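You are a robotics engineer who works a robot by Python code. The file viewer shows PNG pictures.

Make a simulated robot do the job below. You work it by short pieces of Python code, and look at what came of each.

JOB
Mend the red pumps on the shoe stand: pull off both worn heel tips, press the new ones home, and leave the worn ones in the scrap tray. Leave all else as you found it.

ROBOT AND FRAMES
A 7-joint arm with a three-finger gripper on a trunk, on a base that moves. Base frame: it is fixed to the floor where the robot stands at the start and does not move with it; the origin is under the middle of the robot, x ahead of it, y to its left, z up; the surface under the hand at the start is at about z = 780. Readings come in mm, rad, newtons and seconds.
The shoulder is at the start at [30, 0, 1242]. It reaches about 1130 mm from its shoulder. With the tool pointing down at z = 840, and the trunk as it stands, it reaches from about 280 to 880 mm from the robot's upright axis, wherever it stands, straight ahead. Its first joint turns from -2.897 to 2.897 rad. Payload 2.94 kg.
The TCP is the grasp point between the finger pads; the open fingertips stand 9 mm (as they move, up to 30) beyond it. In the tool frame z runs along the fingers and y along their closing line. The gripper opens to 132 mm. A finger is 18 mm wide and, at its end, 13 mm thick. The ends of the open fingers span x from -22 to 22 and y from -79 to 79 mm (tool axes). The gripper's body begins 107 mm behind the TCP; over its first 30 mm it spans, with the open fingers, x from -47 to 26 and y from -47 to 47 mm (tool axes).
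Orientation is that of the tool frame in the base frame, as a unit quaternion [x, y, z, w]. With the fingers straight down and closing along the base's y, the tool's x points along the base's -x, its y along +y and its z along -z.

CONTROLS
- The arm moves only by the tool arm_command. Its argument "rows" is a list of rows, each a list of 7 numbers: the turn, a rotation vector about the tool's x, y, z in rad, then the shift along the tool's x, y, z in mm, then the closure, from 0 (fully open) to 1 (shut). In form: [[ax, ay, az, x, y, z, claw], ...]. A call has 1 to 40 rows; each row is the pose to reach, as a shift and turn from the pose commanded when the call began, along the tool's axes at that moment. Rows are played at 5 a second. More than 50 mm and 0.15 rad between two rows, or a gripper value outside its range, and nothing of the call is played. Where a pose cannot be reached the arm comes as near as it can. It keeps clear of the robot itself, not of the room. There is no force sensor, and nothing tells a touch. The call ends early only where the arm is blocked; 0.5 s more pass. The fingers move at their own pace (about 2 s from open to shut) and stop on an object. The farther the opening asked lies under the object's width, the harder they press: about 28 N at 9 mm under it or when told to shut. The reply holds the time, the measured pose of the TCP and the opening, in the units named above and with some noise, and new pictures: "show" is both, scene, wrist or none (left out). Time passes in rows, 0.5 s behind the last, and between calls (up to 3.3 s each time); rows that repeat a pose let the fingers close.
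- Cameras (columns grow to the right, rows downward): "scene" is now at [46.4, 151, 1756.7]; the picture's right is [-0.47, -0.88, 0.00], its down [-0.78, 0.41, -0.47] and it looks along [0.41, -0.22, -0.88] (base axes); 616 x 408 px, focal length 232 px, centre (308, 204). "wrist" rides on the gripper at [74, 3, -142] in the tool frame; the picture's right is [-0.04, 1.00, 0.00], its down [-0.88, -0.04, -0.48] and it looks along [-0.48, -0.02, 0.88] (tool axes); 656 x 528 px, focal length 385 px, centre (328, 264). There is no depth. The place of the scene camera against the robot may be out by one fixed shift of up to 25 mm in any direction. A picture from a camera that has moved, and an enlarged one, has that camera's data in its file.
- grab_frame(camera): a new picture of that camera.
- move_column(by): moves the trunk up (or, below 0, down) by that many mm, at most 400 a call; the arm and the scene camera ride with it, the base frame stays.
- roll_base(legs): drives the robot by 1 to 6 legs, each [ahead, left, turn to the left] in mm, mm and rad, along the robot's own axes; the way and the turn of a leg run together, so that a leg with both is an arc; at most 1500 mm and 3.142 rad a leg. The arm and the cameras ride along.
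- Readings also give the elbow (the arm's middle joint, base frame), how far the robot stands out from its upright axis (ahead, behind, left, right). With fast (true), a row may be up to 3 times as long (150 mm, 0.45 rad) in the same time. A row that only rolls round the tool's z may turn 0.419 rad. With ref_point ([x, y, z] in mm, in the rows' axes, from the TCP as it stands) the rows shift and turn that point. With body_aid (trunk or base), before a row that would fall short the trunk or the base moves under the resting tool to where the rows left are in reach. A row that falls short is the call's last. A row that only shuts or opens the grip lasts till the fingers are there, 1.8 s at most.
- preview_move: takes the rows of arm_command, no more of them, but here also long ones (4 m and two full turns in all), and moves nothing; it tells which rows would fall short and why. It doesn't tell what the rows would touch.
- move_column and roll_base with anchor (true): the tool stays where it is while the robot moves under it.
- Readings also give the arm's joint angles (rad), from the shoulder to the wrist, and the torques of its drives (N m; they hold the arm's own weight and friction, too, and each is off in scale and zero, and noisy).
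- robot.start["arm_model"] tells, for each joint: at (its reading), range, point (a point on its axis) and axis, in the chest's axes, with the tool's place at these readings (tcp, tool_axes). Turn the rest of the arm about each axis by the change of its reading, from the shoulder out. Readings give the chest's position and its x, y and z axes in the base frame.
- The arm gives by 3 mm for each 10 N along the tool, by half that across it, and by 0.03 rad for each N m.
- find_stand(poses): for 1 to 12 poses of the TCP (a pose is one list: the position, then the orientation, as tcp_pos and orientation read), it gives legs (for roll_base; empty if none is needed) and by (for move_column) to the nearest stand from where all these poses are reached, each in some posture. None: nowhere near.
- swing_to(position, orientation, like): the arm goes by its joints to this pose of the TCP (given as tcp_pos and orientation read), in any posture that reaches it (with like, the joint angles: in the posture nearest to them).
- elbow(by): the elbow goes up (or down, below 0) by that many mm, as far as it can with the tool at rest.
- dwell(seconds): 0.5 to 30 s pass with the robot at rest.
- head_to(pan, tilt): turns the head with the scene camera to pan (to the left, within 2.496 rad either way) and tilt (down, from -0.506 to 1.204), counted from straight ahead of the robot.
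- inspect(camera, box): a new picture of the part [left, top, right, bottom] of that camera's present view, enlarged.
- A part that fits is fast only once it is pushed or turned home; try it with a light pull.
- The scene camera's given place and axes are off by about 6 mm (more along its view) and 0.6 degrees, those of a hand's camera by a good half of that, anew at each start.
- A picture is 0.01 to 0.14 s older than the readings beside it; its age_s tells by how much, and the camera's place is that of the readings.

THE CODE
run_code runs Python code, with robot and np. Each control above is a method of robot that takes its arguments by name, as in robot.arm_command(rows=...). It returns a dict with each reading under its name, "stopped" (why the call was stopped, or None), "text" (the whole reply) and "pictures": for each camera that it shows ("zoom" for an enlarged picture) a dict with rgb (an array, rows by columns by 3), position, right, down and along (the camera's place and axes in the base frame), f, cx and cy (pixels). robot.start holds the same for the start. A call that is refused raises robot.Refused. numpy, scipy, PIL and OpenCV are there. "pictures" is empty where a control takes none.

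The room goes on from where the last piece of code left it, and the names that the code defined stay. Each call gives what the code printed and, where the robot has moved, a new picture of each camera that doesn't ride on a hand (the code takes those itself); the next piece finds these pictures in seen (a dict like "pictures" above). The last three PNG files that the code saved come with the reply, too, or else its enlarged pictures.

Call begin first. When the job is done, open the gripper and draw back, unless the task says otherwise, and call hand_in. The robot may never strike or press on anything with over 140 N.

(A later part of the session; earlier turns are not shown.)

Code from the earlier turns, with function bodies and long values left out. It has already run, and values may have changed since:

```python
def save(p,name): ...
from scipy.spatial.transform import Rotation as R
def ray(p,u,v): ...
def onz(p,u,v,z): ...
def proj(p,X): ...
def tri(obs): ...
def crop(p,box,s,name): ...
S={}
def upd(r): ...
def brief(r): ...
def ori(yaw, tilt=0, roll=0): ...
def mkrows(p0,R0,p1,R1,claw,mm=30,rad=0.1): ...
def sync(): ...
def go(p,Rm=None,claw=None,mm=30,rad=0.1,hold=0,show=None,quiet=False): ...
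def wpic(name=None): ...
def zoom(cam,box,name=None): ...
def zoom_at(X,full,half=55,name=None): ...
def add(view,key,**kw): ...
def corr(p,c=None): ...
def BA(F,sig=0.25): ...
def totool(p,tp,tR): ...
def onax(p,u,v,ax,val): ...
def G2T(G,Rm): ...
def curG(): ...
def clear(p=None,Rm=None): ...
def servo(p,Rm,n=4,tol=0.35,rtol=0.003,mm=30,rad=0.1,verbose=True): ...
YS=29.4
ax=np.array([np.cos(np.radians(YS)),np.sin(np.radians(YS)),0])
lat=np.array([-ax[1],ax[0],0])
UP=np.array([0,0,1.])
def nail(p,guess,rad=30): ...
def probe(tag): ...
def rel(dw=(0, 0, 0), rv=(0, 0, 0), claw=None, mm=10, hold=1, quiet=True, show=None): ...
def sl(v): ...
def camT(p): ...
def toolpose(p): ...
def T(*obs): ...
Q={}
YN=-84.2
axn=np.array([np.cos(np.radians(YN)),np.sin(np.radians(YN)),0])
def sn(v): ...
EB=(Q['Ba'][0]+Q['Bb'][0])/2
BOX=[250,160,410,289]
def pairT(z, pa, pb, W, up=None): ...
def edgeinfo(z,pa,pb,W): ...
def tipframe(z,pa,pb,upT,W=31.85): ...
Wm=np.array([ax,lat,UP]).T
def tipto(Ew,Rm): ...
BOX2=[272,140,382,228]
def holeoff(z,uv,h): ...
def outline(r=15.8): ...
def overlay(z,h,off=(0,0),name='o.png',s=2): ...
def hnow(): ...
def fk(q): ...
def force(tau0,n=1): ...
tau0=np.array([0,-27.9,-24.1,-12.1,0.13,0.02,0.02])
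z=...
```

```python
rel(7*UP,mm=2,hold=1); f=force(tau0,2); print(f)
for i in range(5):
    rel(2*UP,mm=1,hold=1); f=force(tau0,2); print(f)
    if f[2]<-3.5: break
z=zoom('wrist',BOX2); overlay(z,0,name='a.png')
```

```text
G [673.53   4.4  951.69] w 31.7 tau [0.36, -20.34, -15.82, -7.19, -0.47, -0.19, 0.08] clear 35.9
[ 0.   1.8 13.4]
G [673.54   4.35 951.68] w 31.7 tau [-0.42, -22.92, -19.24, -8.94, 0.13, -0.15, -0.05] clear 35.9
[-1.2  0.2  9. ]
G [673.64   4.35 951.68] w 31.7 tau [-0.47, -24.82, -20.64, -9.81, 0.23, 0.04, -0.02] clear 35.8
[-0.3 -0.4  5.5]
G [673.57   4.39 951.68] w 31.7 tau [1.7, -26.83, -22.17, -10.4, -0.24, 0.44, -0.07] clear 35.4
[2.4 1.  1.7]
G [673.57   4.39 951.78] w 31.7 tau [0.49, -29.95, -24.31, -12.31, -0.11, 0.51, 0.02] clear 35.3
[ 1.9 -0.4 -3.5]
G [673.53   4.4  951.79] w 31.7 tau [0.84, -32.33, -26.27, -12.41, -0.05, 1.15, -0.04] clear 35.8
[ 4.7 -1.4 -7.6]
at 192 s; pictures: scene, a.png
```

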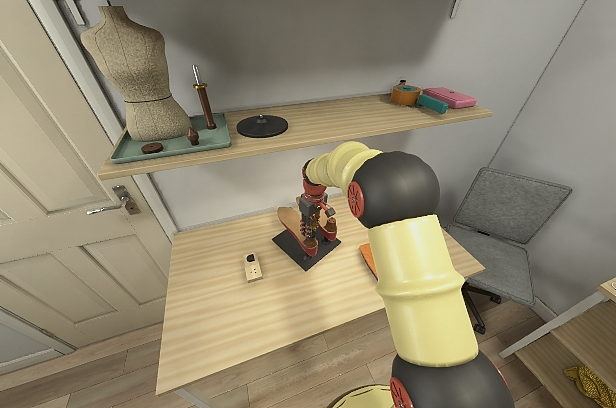

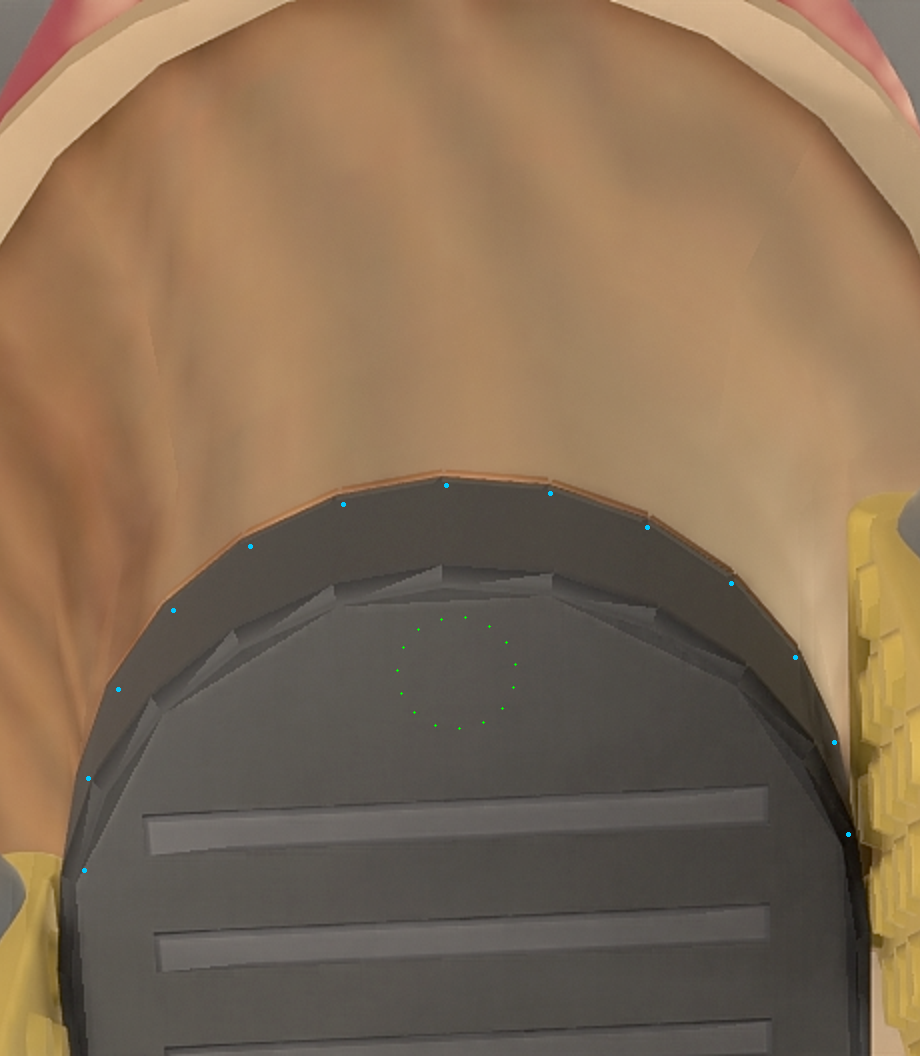

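```python
rel(-14*UP,mm=2,hold=2); print(force(tau0,2))
rel(9*UP,mm=2,hold=1); print(force(tau0,2))
rel(claw=0.62,hold=5)
rel(22*UP,mm=5)
rel(12*UP-40*ax,mm=10)
sync()
go([570,-55,975],ori(29,55),hold=2)
p=wpic('a.png'); zL=zoom_at([668,-1,951],corr(p),half=55,name='b.png')
```

```text
G [673.53   4.4  951.69] w 31.7 tau [1.34, -16.16, -13.63, -6.46, -0.31, -0.53, -0.06] clear 35.9
[-2.2  3.  19.2]
G [673.57   4.29 951.68] w 31.7 tau [1.06, -26.87, -22.61, -11.35, -0.12, -0.43, 0.0] clear 35.4
[-0.1  1.7  2.5]
G [672.62   3.17 950.48] w 50.1 tau [0.17, -28.07, -24.08, -12.21, 0.17, 0.0, -0.02] clear 36.5
G [672.82   5.37 973.48] w 50.1 tau [0.65, -27.69, -24.15, -12.3, 0.1, 0.1, 0.04] clear 23.0
G [638.12 -17.13 985.48] w 50.1 tau [-0.01, -26.1, -23.68, -12.13, 0.03, 0.13, 0.02] clear 54.0
t 204.6 tcp [568.6, -54.7, 974.8] z-axis [0.715, 0.401, -0.573] yaw 29.2 w 50.1 stopped None
   q [0.442, -0.436, 1.215, 1.693, 1.599, 0.731, -2.285] tau [0.61, -14.5, -22.85, -10.37, 0.95, 1.49, 0.16] elbow [113.7, -36.4, 1428.2]
at 205 s; pictures: scene, a.png, b.png
```

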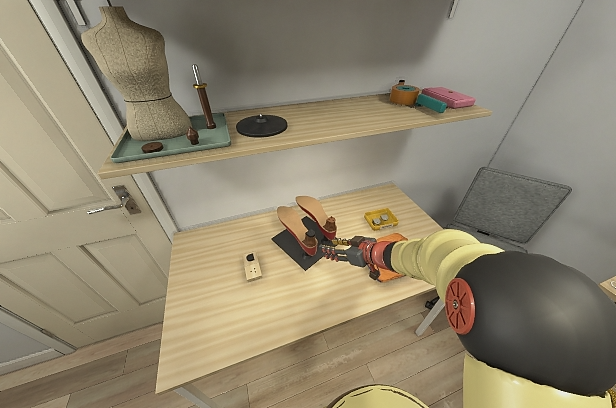

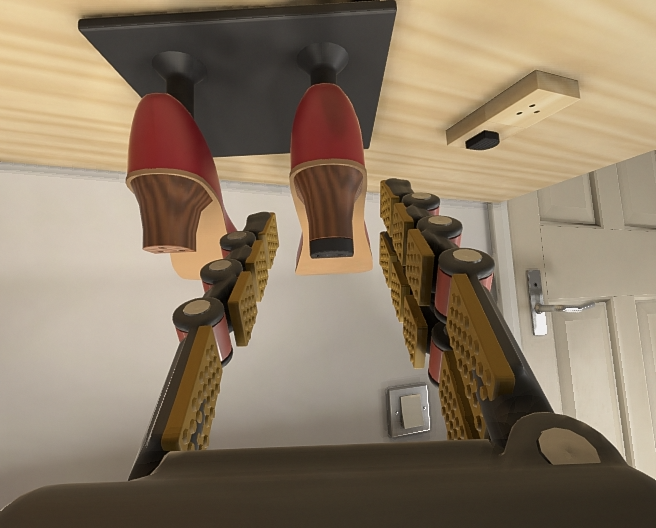

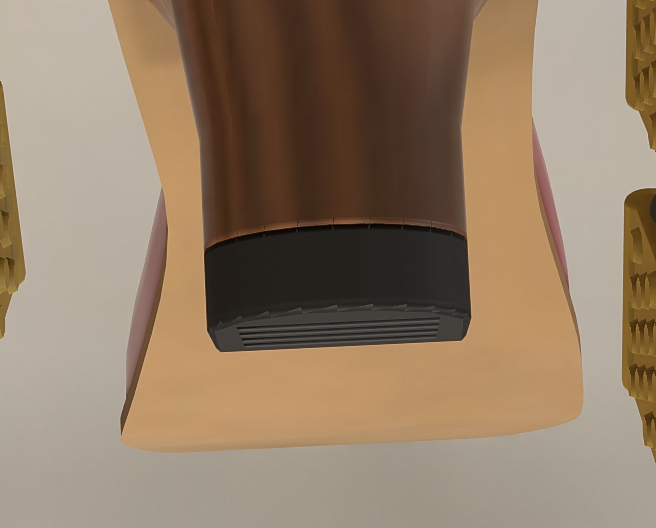

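```python
sync()
go([560,-40,1040],ori(15,25),quiet=True)
go([600,170,1040],ori(-30,10),quiet=True)
GB=EB-8*axn; GB[2]=806
Rn2=ori(YN,11)
go([700,255,920],ori(-70,11),quiet=True)
go(G2T(GB+UP*40,Rn2),Rn2,claw=0.63,hold=3,quiet=True)
servo(G2T(GB+UP*15,Rn2),Rn2,n=3,tol=1.2,rtol=0.004,mm=8)
z=zoom('wrist',BOX,'b.png'); zc=corr(z)
print([(k,proj(zc,Q[k][0])) for k in ('Ba','Bb')])
```

```text
servo 2 err [-0.67  0.77 -0.03] mrad [ 0.92 -1.    1.84] G [728.52 244.47 821.04] clear 135.5 w 49.5 tau [0.72, -37.14, -25.98, -11.84, -0.28, 0.32, 0.01]
[('Ba', array([216.23, 278.25])), ('Bb', array([462.97, 264.74]))]
at 214 s; pictures: scene, b.png
```

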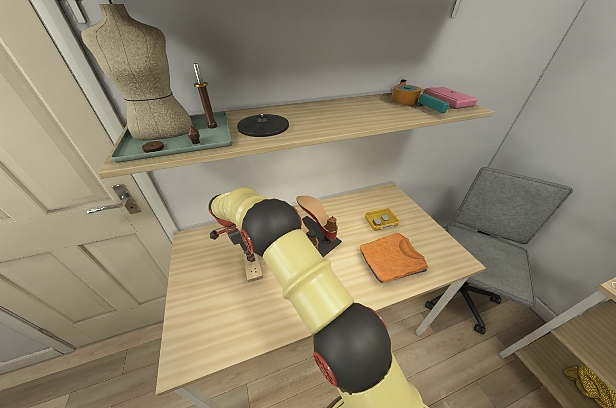

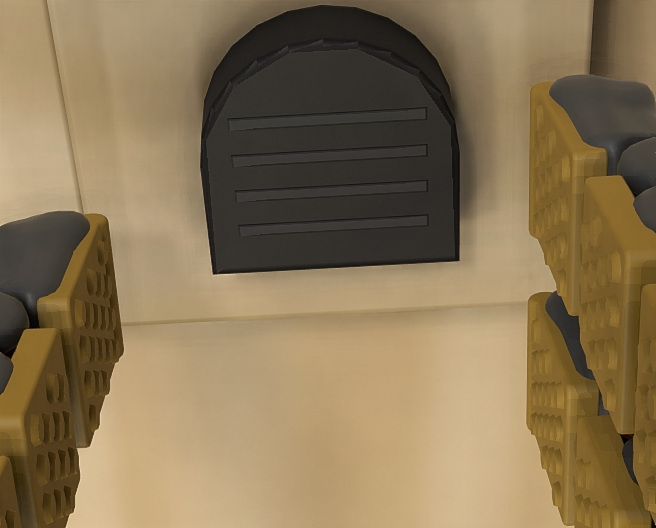

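```python
m,dy=edgeinfo(z,(213,274),(460,261),31.85); print(sn(m))
mv=m-8*axn-0*UP; print(sn(mv))
rel(mv+1*UP,rv=[0,0,np.radians(dy)],mm=4,hold=2)
rel(claw=0.71,hold=3)
tauB=np.mean([upd(robot.dwell(seconds=0.5))['joint torques'] for _ in range(3)],0); print(tauB)
z=zoom('wrist',BOX,'a.png')
```

```text
edge mid tool [-4.95  1.32 42.47] yaw diff 0.61
[  7.45   1.89 -12.28]
[ -0.55   1.89 -12.28]
G [728.2  245.32 811.65] w 49.5 tau [0.07, -37.71, -25.68, -11.44, -0.27, 0.12, 0.05] clear 144.9
G [728.1  245.62 811.65] w 38.0 tau [-0.26, -37.89, -26.67, -12.05, -0.3, 0.31, 0.0] clear 144.9
[  0.27 -37.67 -25.83 -11.74  -0.36   0.3    0.02]
at 218 s; pictures: scene, a.png
```

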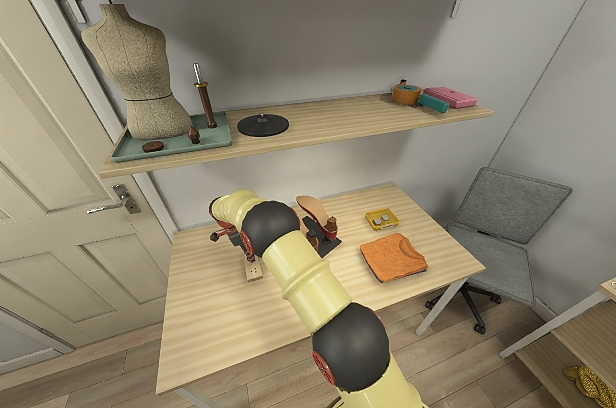

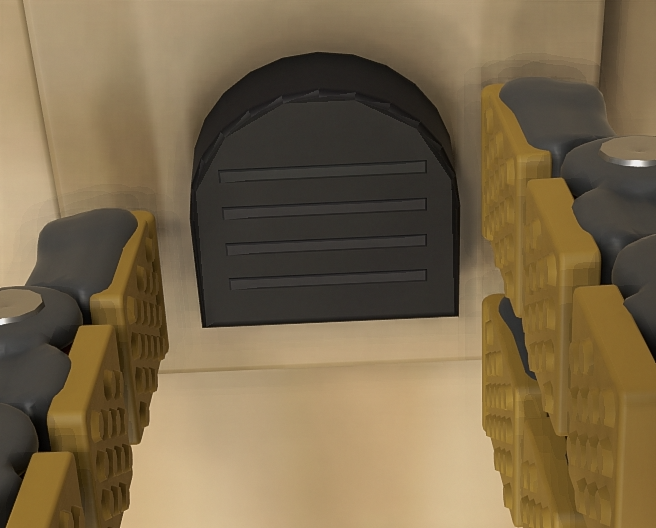

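```python
m,dy=edgeinfo(z,(202,327.5),(459.5,316),31.85); print(sn(m))
mv=m-8*axn; mv[2]=-1.5; print(sn(mv))
rel(mv,rv=[0,0,np.radians(dy)*0.6],mm=2,hold=2); print(force(tauB,2))
for i in range(5):
    rel(-1.5*UP,mm=1,hold=1); f=force(tauB,3); print(f)
    if f[2]>1.6: break
z=zoom('wrist',BOX,'a.png')
```

```text
edge mid tool [-7.62  0.36 31.66] yaw diff 0.2
[ 7.98  0.99 -1.14]
[-0.02  0.99 -1.5 ]
G [731.4  245.12 808.05] w 38.0 tau [0.23, -37.72, -25.61, -11.7, -0.4, 0.21, 0.09] clear 148.5
[-0.1  0.1  0.1]
G [731.8  246.32 807.05] w 38.0 tau [-0.14, -37.72, -25.66, -11.82, -0.37, 0.3, 0.04] clear 149.5
[ 0. -0.  0.]
G [731.06 244.88 803.95] w 38.4 tau [-0.58, -37.66, -25.5, -11.58, -0.33, 0.27, 0.12] clear 152.7
[-0.1 -0.1  0.2]
G [730.76 245.09 803.85] w 37.9 tau [-1.01, -36.48, -24.21, -11.14, -0.1, 0.13, 0.05] clear 152.8
[-0.3 -0.9  2.5]
at 225 s; pictures: scene, a.png
```

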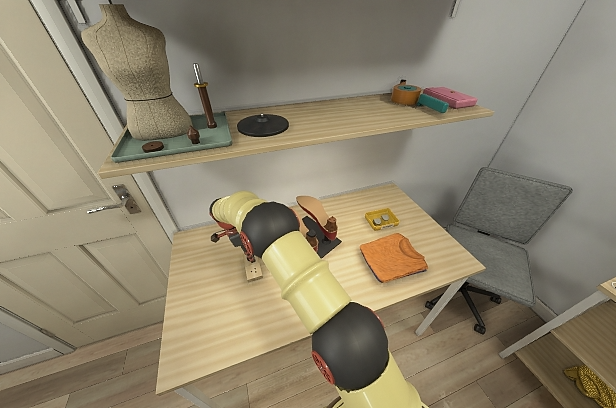

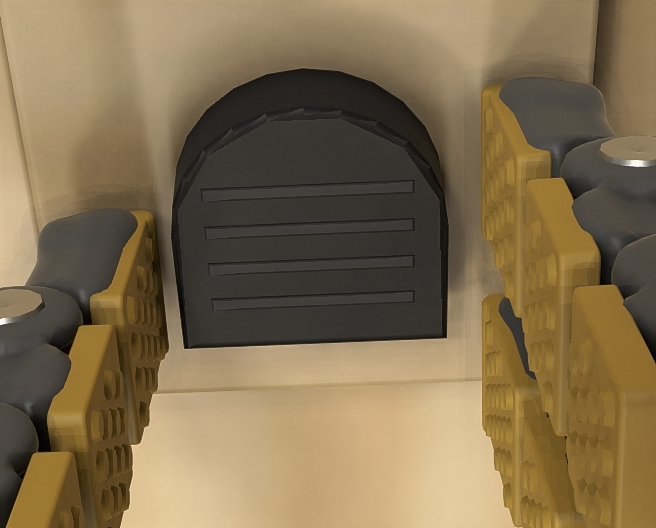

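```python
m,dy=edgeinfo(z,(184,349),(448,337.5),31.85); print(sn(m))
mv=m-8*axn; mv[2]=1.2; print(sn(mv))
rel(mv,mm=2,hold=2); print(force(tauB,2))
z=zoom('wrist',BOX,'a.png')
rel(claw=0.85,hold=6); print(force(tauB,2))
z=zoom('wrist',BOX,'b.png'); Rgrab2=S['R']; Ggrab2=curG()
for i in range(4): rel(3*UP,mm=1.5)
rel(18*UP,mm=5)
z=zoom('wrist',BOX,'c.png'); zheld=z; print(curG()-Ggrab2)
```

```text
edge mid tool [-7.8  -1.48 26.05] yaw diff 0.01
[ 7.07 -0.79  4.43]
[-0.93 -0.79  1.2 ]
G [730.07 245.81 805.37] w 38.2 tau [0.55, -37.24, -25.41, -11.42, -0.16, 0.39, -0.01] clear 151.5
[ 0.4 -0.3  0.2]
G [730.08 245.81 805.47] w 31.9 tau [0.63, -37.41, -25.39, -11.5, -0.29, 0.34, 0.0] clear 151.4
[0.1 0.  0.3]
G [730.48 246.81 807.47] w 31.9 tau [0.84, -37.42, -25.72, -11.94, -0.34, 0.34, 0.01] clear 149.4
G [730.18 245.91 811.67] w 31.9 tau [0.26, -38.29, -25.73, -11.53, -0.28, 0.3, 0.1] clear 145.2
G [730.58 245.31 814.07] w 31.9 tau [-0.07, -37.75, -26.14, -12.18, -0.28, 0.23, 0.17] clear 142.8
G [730.48 246.91 818.07] w 31.9 tau [0.14, -37.7, -25.65, -11.41, -0.4, 0.27, 0.08] clear 138.8
G [729.68 245.31 835.17] w 31.9 tau [-0.13, -37.37, -26.08, -12.1, -0.24, 0.34, 0.13] clear 121.7
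[-0.4 -0.5 29.7]
at 234 s; pictures: scene, a.png, b.png, c.png
```

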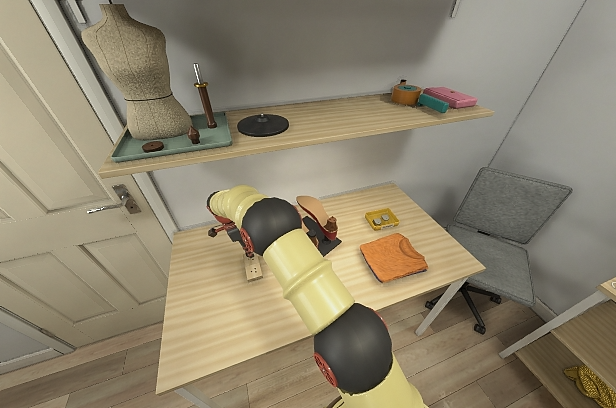

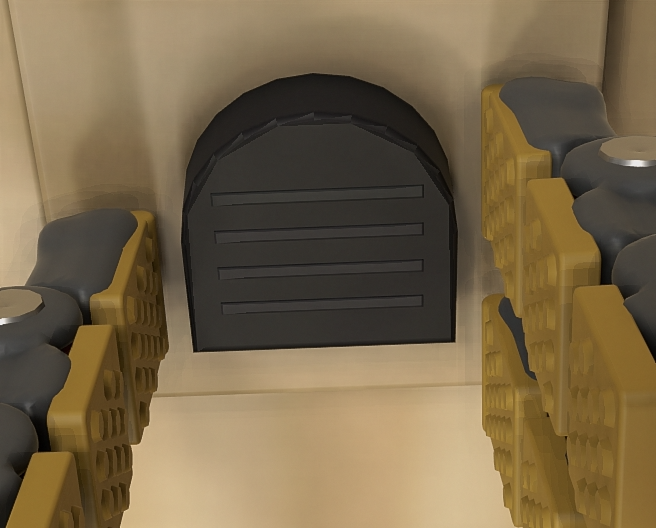

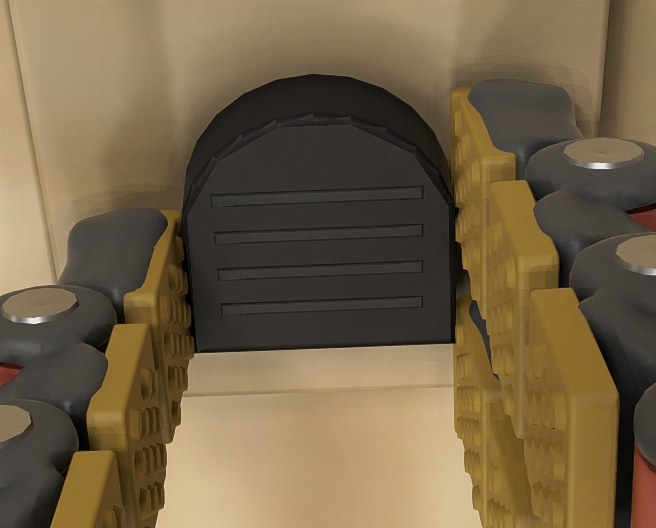

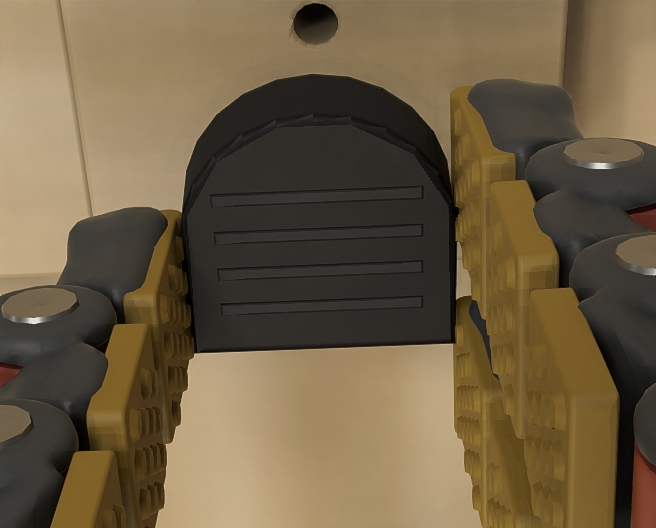

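```python
upT=Rgrab2.inv().apply(UP)
TO,TM=tipframe(zheld,(195,352.5),(455,343),upT); print(TO,TM)
HZ=947.0
def outline(r=16.25):
    pts=[(0,-r),(-16.05,-r)]+[(-16.05-r*np.sin(t),-r*np.cos(t)) for t in np.linspace(0,np.pi,13)[1:]]+[(0,r),(0,-r)]
    return np.array(pts)
def hnow(): return (S['p']+S['R'].apply(TO))[2]-HZ
print('hole pred',proj(camT(zheld),TO+TM@[-24.1,0,-29.7]))
# keep the tip's yaw as the pads hold it
RR=R.from_matrix(Wm@TM.T); print(RR.as_matrix(), np.degrees((RR*ori(YS,11).inv()).as_rotvec()))
EHR=np.array([739.8,-97.2,HZ])
print([ (b,h,clear(tipto(EHR+UP*h-ax*b,RR),RR)) for b,h in ((60,50),(40,30),(15,18),(0,18),(0,14),(0,0))])
sync()
go([690,255,930],ori(-70,11),quiet=True)
go([590,150,1050],ori(-20,11),quiet=True)
go([600,-100,1050],ori(20,11),quiet=True)
go(tipto(EHR+UP*45-ax*60,RR),RR,quiet=True)
servo(tipto(EHR+UP*22-ax*36,RR),RR,n=3,tol=1.2,rtol=0.004,mm=8)
z=zoom('wrist',[250,160,410,289],'a.png'); p=wpic('b.png'); print(hnow())
```

```text
[-7.75 -0.43 37.81] [[-0.98 -0.01 -0.2 ]
 [-0.01  1.   -0.  ]
 [ 0.2  -0.   -0.98]]
hole pred [314.51  22.42]
[[-0.85 -0.5   0.17]
 [-0.49  0.87  0.1 ]
 [-0.2  -0.   -0.98]] [ 0.02 -0.41  0.36]
[(60, 50, np.float64(55.5)), (40, 30, np.float64(41.0)), (15, 18, np.float64(25.2)), (0, 18, np.float64(14.1)), (0, 14, np.float64(16.7)), (0, 0, np.float64(26.9))]
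servo 2 err [-0.4  -1.07  0.64] mrad [ 3.1  -3.66 -2.33] G [ 700.4  -118.12  975.44] clear 39.0 w 31.9 tau [0.2, -29.8, -23.61, -12.78, 0.41, -0.26, 0.07]
21.29372439894007
at 246 s; pictures: scene, a.png, b.png
```

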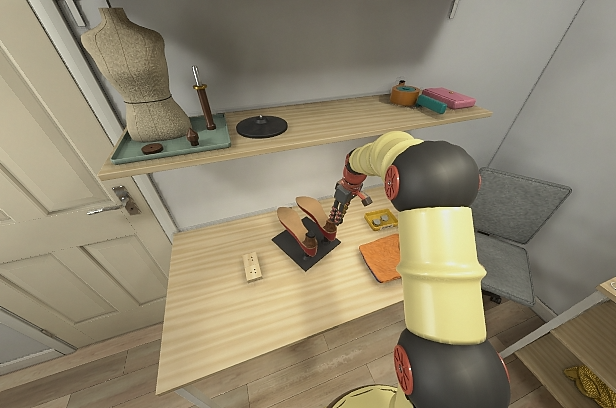

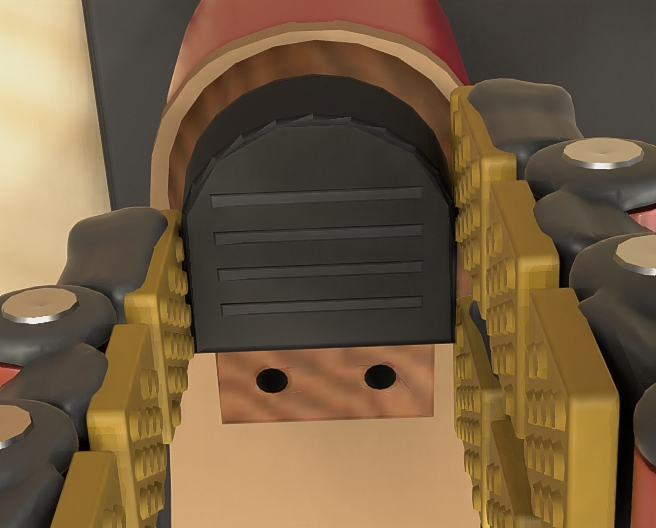

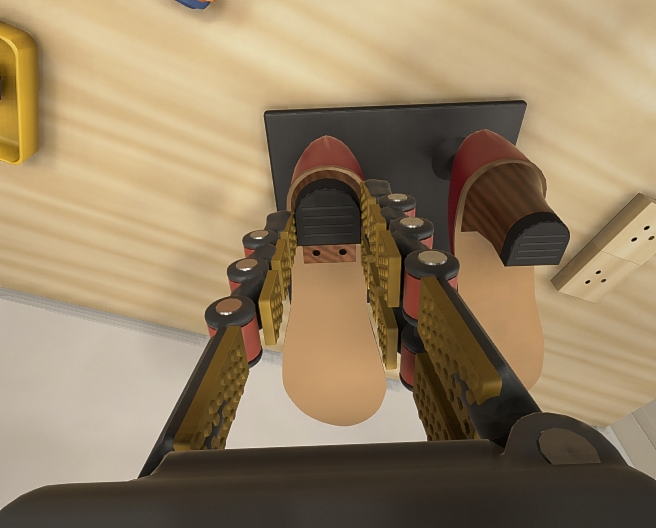

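```python
for W,pa,pb in ((32.1,(221,423),(434,416)),(16.05,(272,380.5),(380.5,377))):
    a,b=pairT(z,pa,pb,W,TM[:,2]); a=TM.T@(a-TO); b=TM.T@(b-TO); print((a+b)/2,np.degrees(np.arctan2((b-a)[1],(b-a)[0]))-90)
zt=camT(z)
def onh(zt,uv,h):
    o,d=ray(zt,*uv); up=TM[:,2]; p0=TO-up*h; X=o+d*((p0-o)@up)/(d@up); return TM.T@(X-TO)
print([onh(zt,uv,hnow()) for uv in [(221,423),(434,416),(272,380.5),(380.5,377)]])
a,b=pairT(z,(195,352.5),(455,343),31.85,TM[:,2]); print(TM.T@(a-TO),TM.T@(b-TO))
# grooves of the held tip as a yaw check
for pa,pb in (((211,195),(422,186)),((221,303.5),(422,295.5))):
    a=onh(zt,pa,-9.5);b=onh(zt,pb,-9.5);print(a,b,np.degrees(np.arctan2((b-a)[1],(b-a)[0]))-90)
zz=zoom('wrist',[290,225,370,289],'a.png')
```

```text
[ 35.09  -0.52 -19.18] -0.21632920673697242
[ 27.68  -0.43 -19.66] -0.287191707088823
[array([ 36.78, -16.79, -21.29]), array([ 36.9 ,  15.68, -21.29]), array([ 28.91,  -8.55, -21.29]), array([ 28.99,   7.64, -21.29])]
[  0.   -15.93   9.5 ] [ 0.   15.93  9.5 ]
[-22.25 -12.13   9.5 ] [-22.37  11.82   9.5 ] 0.29446742756952915
[ -7.18 -12.17   9.5 ] [-7.26 11.87  9.5 ] 0.1919629468426649
at 246 s; pictures: a.png
```

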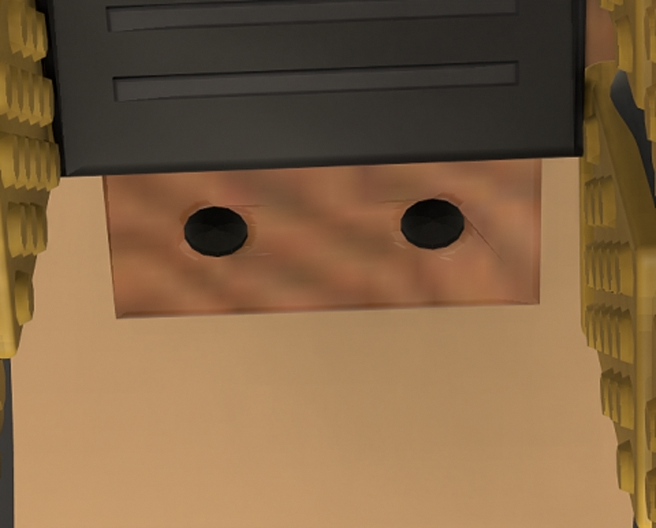

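```python
rel(20*ax-0.3*lat-3*UP,rv=[0,0,np.radians(-0.35)],mm=5,hold=1)
rel(16*ax-0.2*lat-2.5*UP,mm=4,hold=2)
tau0=np.mean([upd(robot.dwell(seconds=0.5))['joint torques'] for _ in range(3)],0); print(tau0,hnow())
z=zoom('wrist',BOX2); overlay(z,hnow(),name='a.png')
```

```text
G [ 716.88 -109.45  974.48] w 31.9 tau [0.47, -30.12, -24.07, -12.74, 0.33, -0.16, 0.01] clear 26.7
G [ 731.72 -103.37  971.07] w 31.9 tau [0.48, -31.56, -23.97, -12.56, 0.32, -0.2, -0.03] clear 15.4
[  0.23 -30.86 -24.7  -12.64   0.3   -0.15   0.03] 16.963081511242308
at 250 s; pictures: scene, a.png
```

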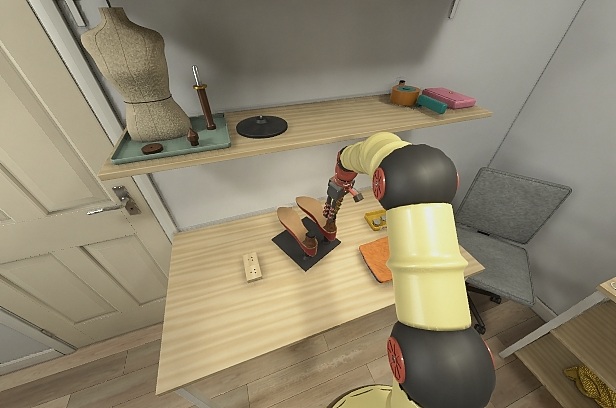

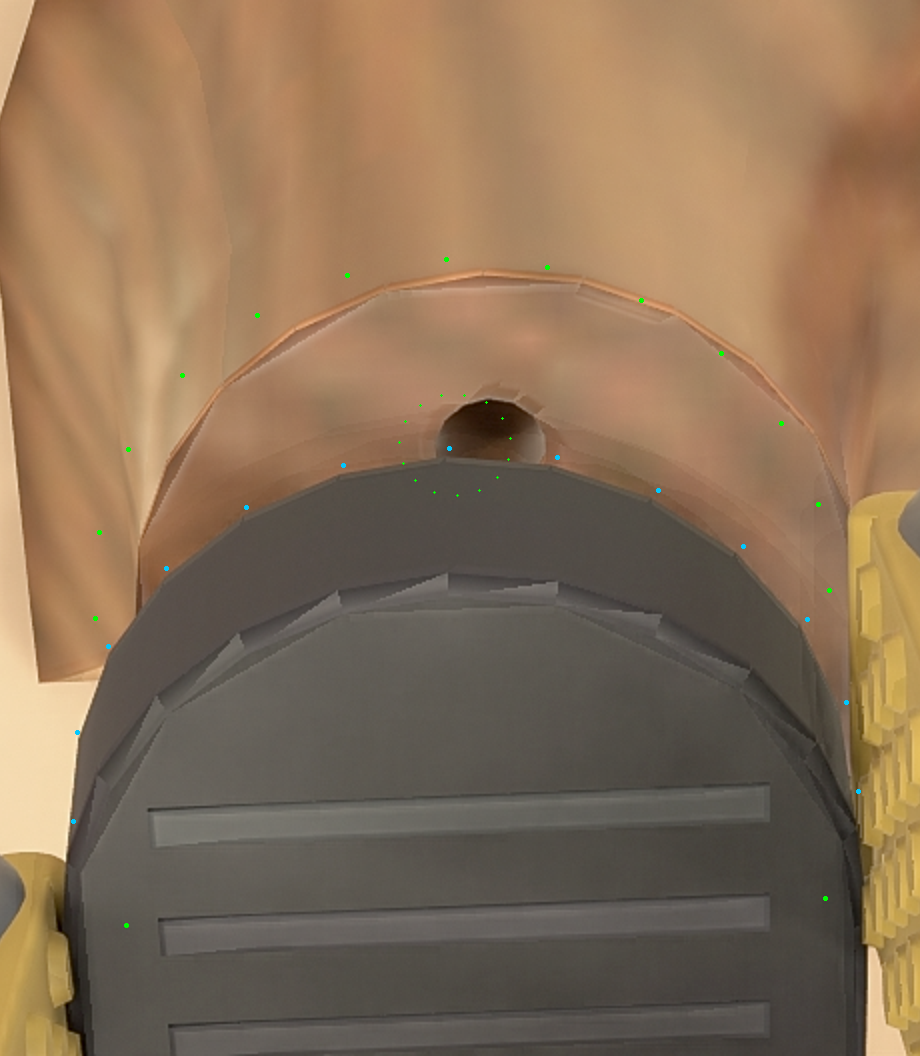

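```python
rel(0.5*ax+1.65*lat-4.5*UP,mm=2,hold=2)
z=zoom('wrist',BOX2); overlay(z,hnow(),name='a.png'); print(hnow(),force(tau0,2))
```

```text
G [ 732.62 -101.27  966.07] w 31.9 tau [0.25, -30.69, -24.6, -12.83, 0.29, -0.23, -0.05] clear 17.9
11.963081511242308 [0.  0.2 0.2]
at 252 s; pictures: scene, a.png
```

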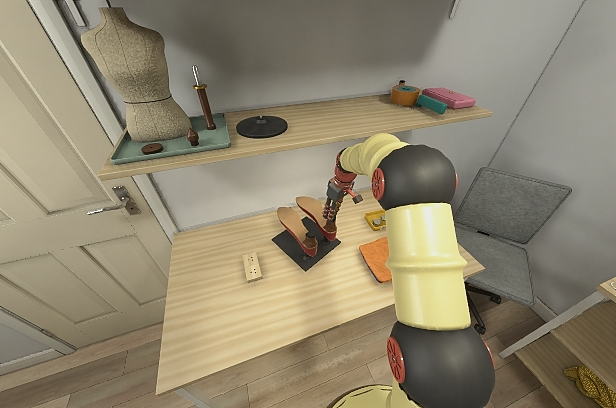

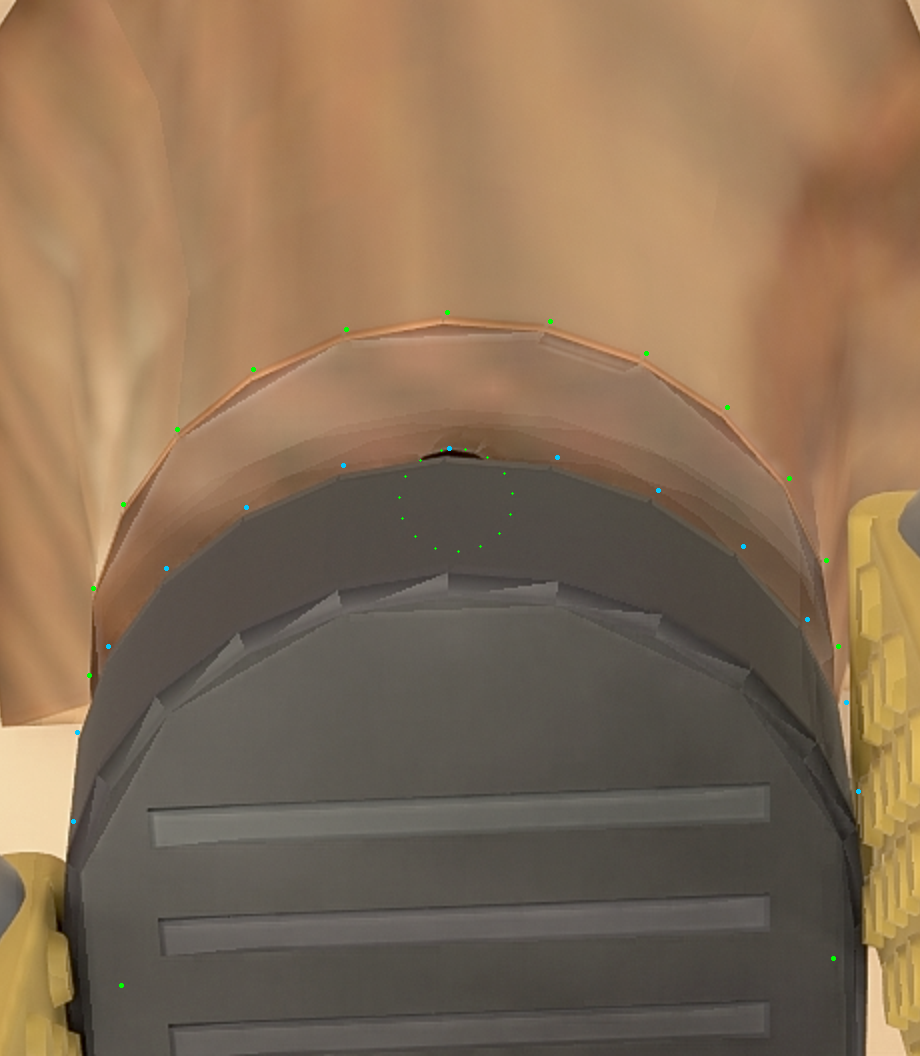

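```python
for i in range(5):
    rel(-1.5*UP,mm=1,hold=1); f=force(tau0,2); print(hnow(),f)
    z=zoom('wrist',BOX2); overlay(z,hnow(),name='abc'[i%3]+'.png')
    if np.linalg.norm(f)>2.5: break
```

```text
G [ 731.52 -102.57  965.17] w 31.9 tau [0.7, -31.92, -24.28, -12.36, 0.43, -0.15, 0.0] clear 19.4
11.263081511242262 [ 0.  -0.2  0.1]
G [ 731.52 -102.46  964.87] w 31.9 tau [0.49, -30.02, -24.36, -12.28, 0.3, -0.09, 0.05] clear 19.6
10.824241078343334 [ 0.7 -0.8  1.2]
G [ 730.58 -101.74  963.88] w 31.9 tau [-0.13, -28.33, -22.69, -11.45, 0.33, 0.33, 0.05] clear 21.5
9.765214366486703 [ 0.3 -1.1  2.6]
at 256 s; pictures: scene, a.png, b.png, c.png
```

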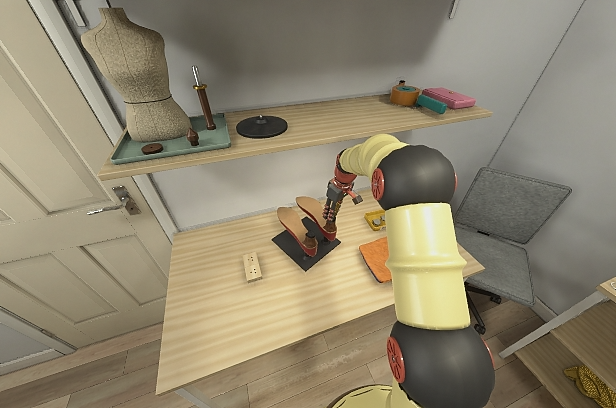

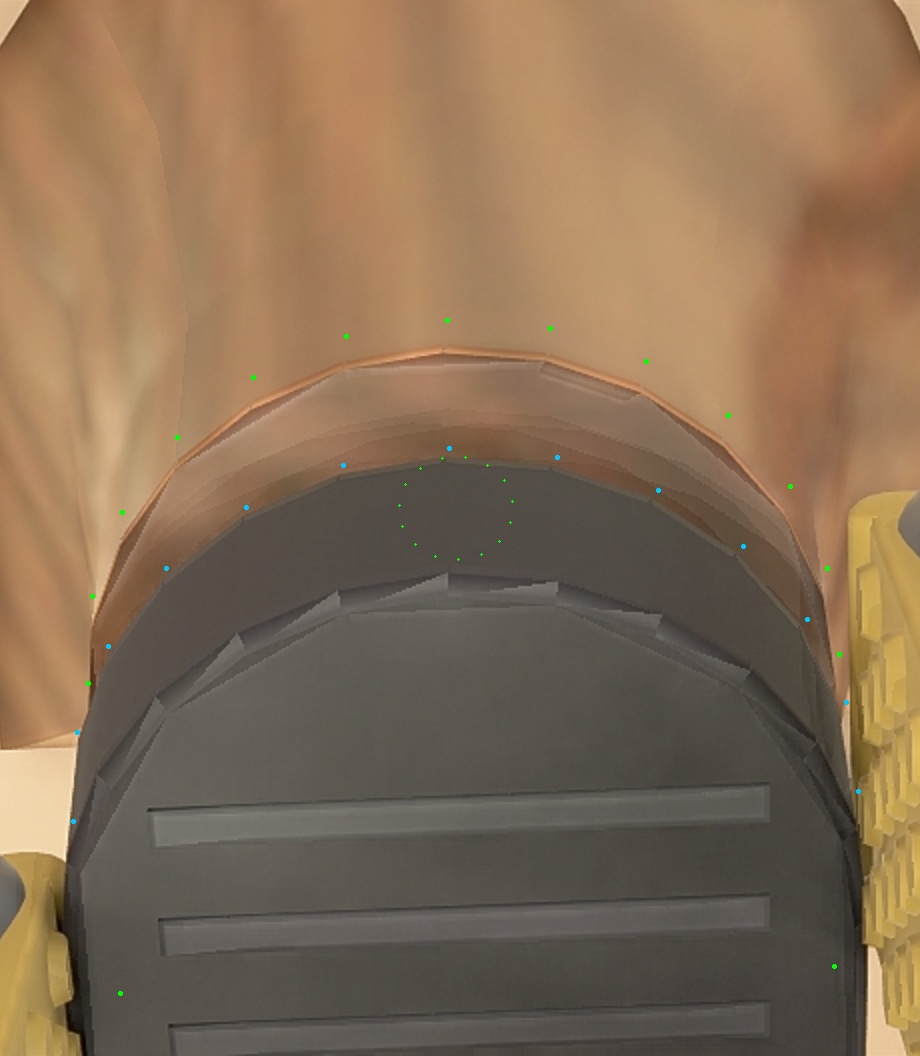

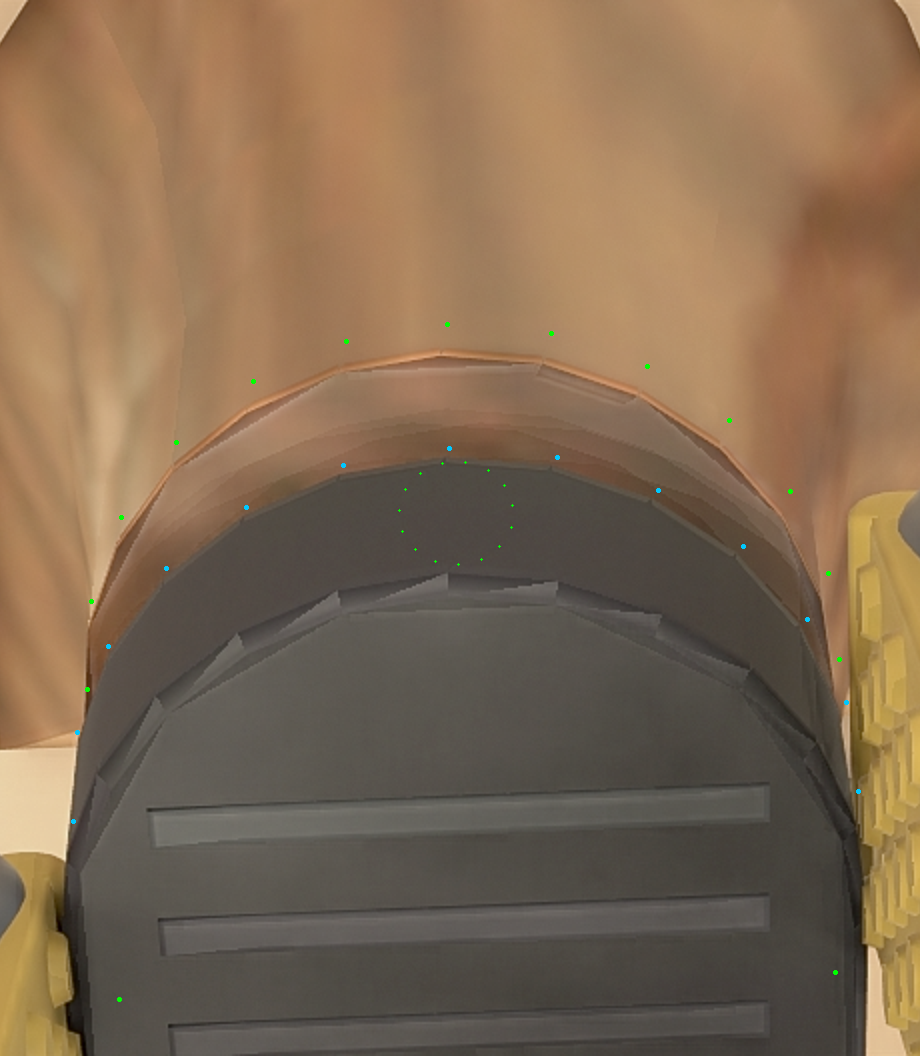

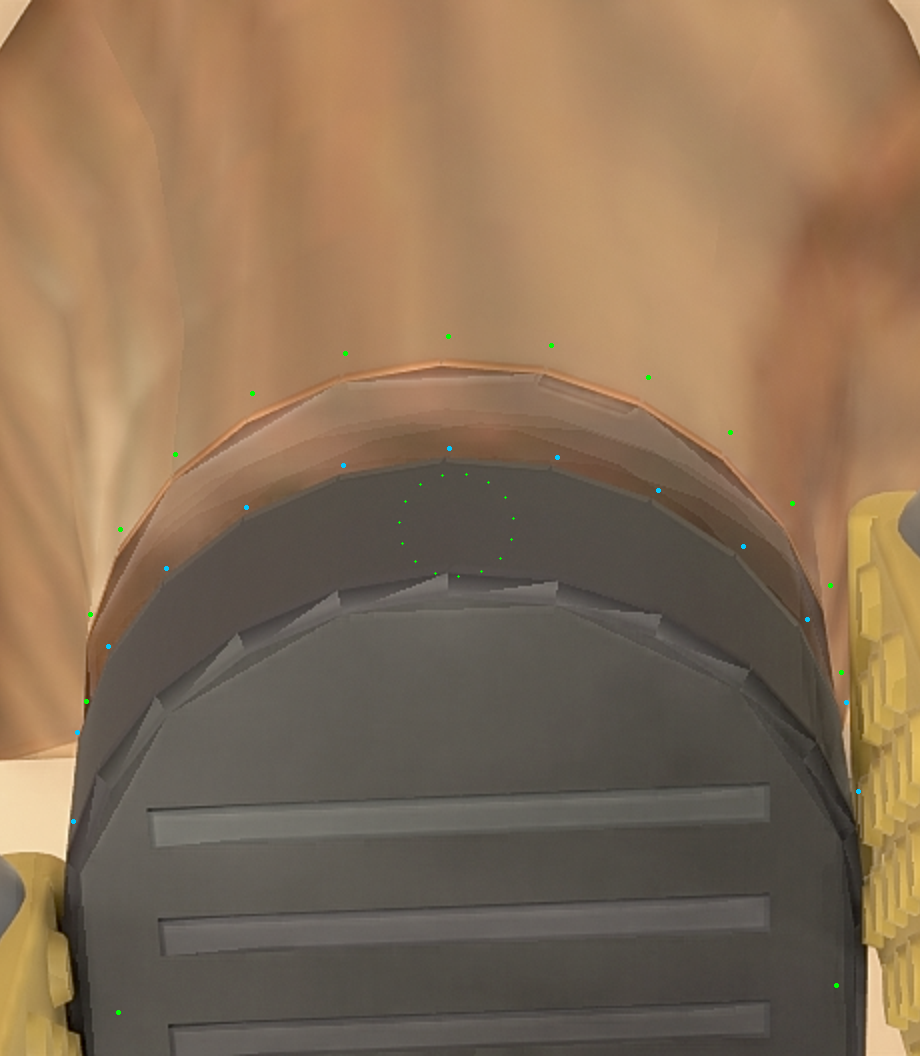

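```python
for i,n in enumerate('abc'):
    rel(-2.5*UP+(0.2*ax-0.3*lat if i==0 else 0),mm=1,hold=2); f=force(tau0,2); print(hnow(),f)
    z=zoom('wrist',BOX2); overlay(z,0,name=n+'.png')
    if f[2]>18 or np.hypot(f[0],f[1])>6: break
```

```text
G [ 732.12 -101.76  962.37] w 31.9 tau [-0.46, -26.92, -21.44, -10.8, 0.32, 0.08, 0.11] clear 20.9
8.265214366486703 [-0.7 -0.4  5.3]
G [ 731.78 -102.03  961.76] w 31.9 tau [-1.05, -25.25, -19.62, -9.41, 0.63, -0.06, 0.13] clear 21.2
7.629942000377923 [-2.6 -0.9  8.8]
G [ 731.02 -101.16  959.97] w 31.9 tau [-0.21, -23.0, -18.27, -8.82, 0.32, -0.08, 0.09] clear 23.4
5.865214366486725 [-2.4  0.3 11.5]
at 260 s; pictures: scene, a.png, b.png, c.png
```

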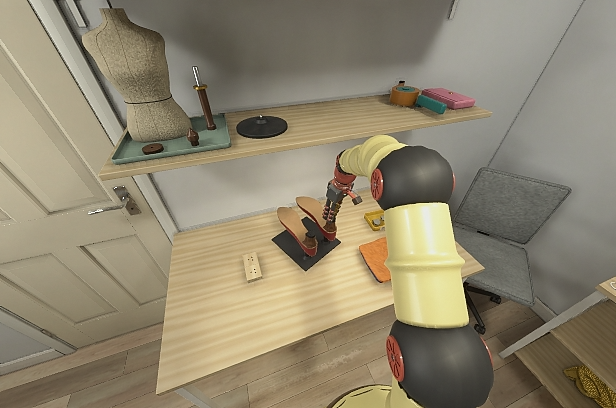

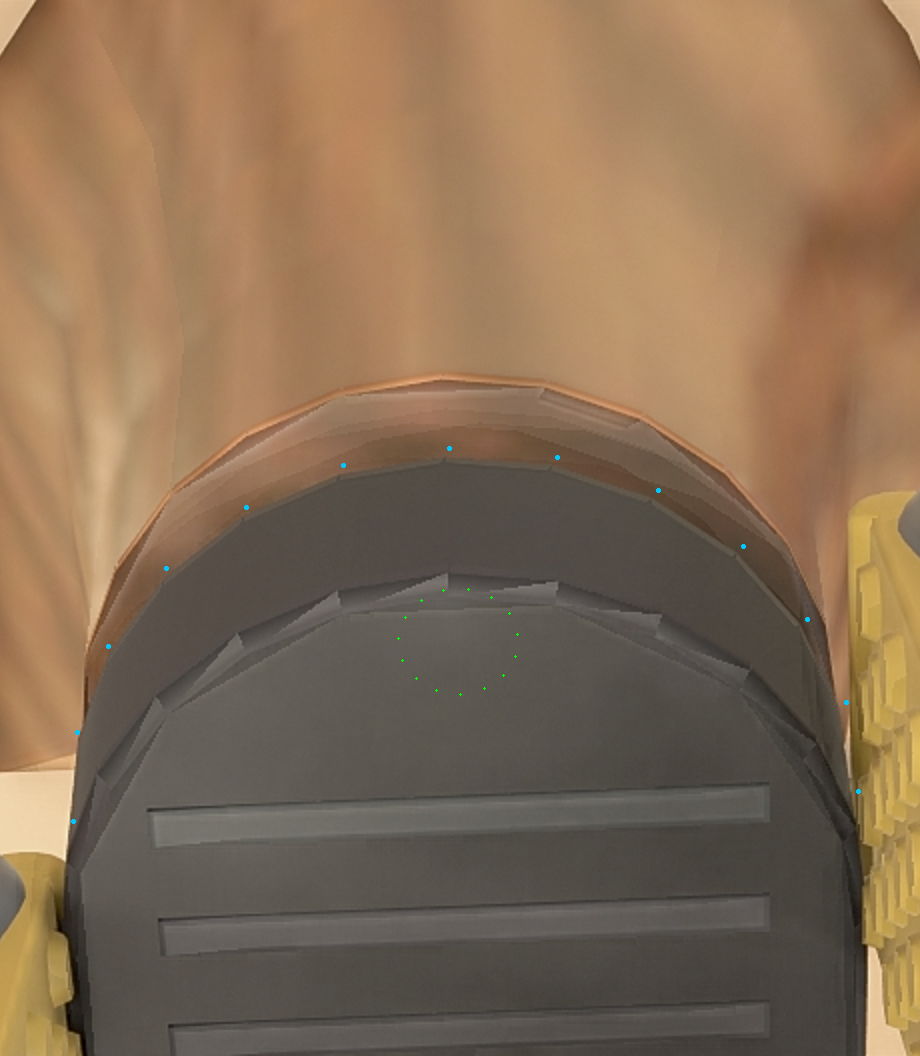

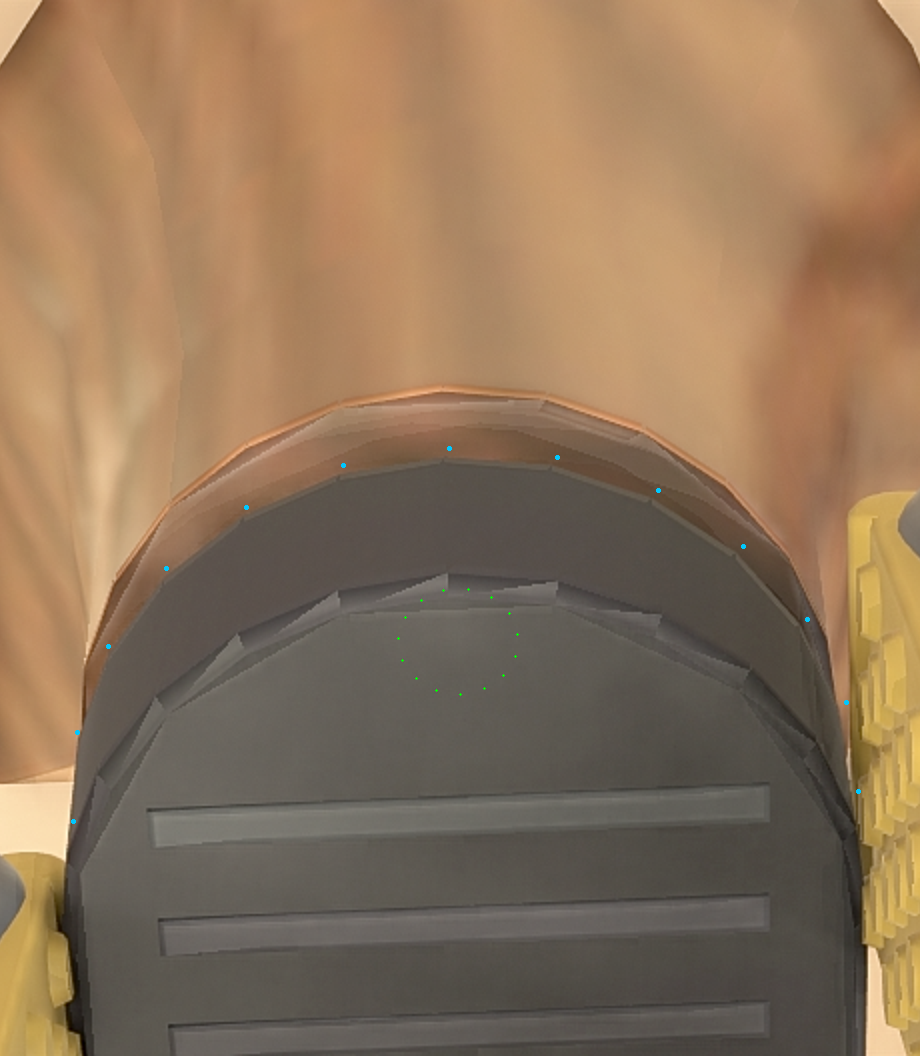

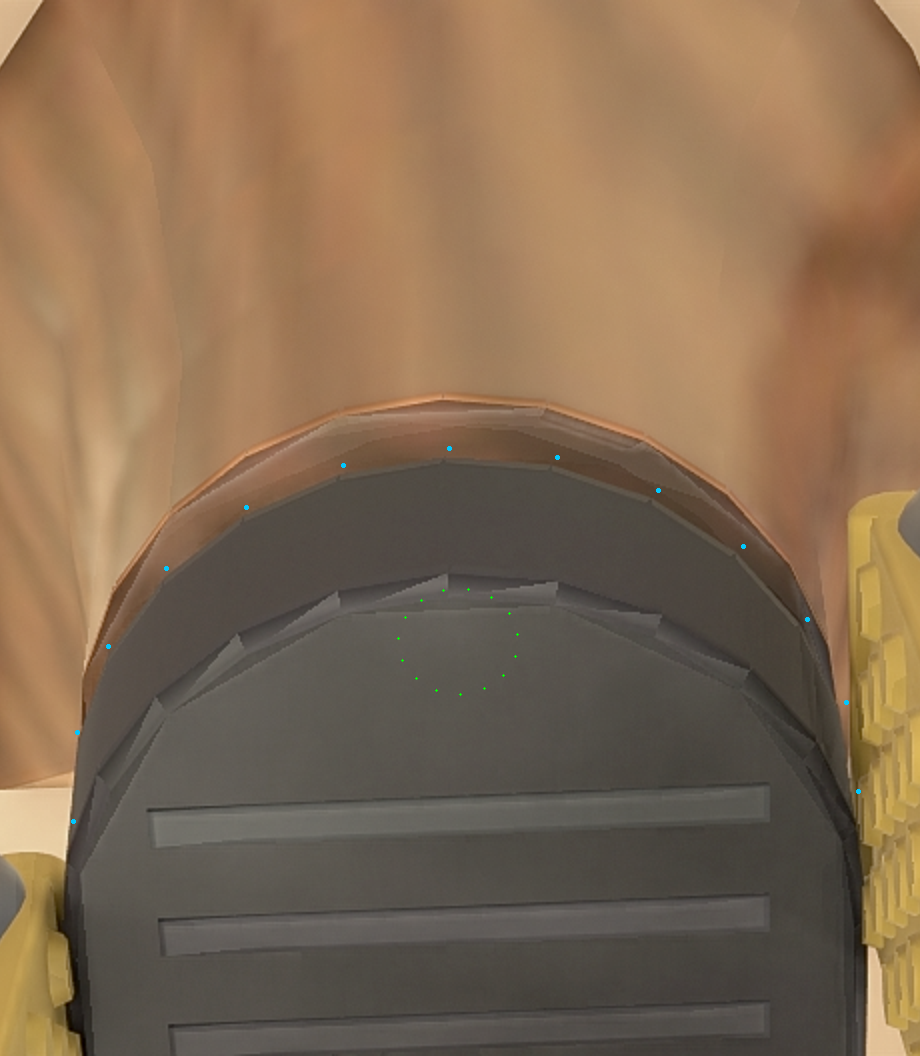

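```python
for i in range(6):
    rel(-2.5*UP-0.2*ax,mm=1,hold=2); f=force(tau0,2); print(hnow(),f)
    z=zoom('wrist',BOX2); overlay(z,0,name='abc'[i%3]+'.png')
    if f[2]>23 or np.hypot(f[0],f[1])>8: break
```

```text
G [ 731.31 -102.2   958.97] w 31.9 tau [0.03, -21.3, -17.45, -8.44, 0.12, -0.86, 0.07] clear 24.0
4.841279534118826 [-4.3  2.6 14.7]
G [ 731.92 -100.95  956.07] w 31.9 tau [-0.4, -23.75, -17.57, -8.76, 0.32, -0.54, 0.11] clear 25.7
1.864455284094447 [-3.   0.9 12.3]
G [ 731.92 -101.06  955.67] w 31.9 tau [-0.25, -19.71, -15.51, -7.38, 0.21, -0.35, 0.1] clear 26.0
1.5652143664867708 [-3.6  1.3 16.8]
G [ 731.92 -101.06  955.67] w 31.9 tau [-0.84, -17.15, -13.46, -6.42, 0.12, -0.63, 0.03] clear 26.0
1.5713203413139354 [-4.7  2.2 20.7]
G [ 731.95 -100.93  955.59] w 31.9 tau [-0.53, -15.38, -11.64, -5.36, 0.06, -0.83, 0.01] clear 26.4
1.5070134767821628 [-5.8  2.8 24. ]
at 269 s; pictures: scene, c.png, a.png, b.png
```

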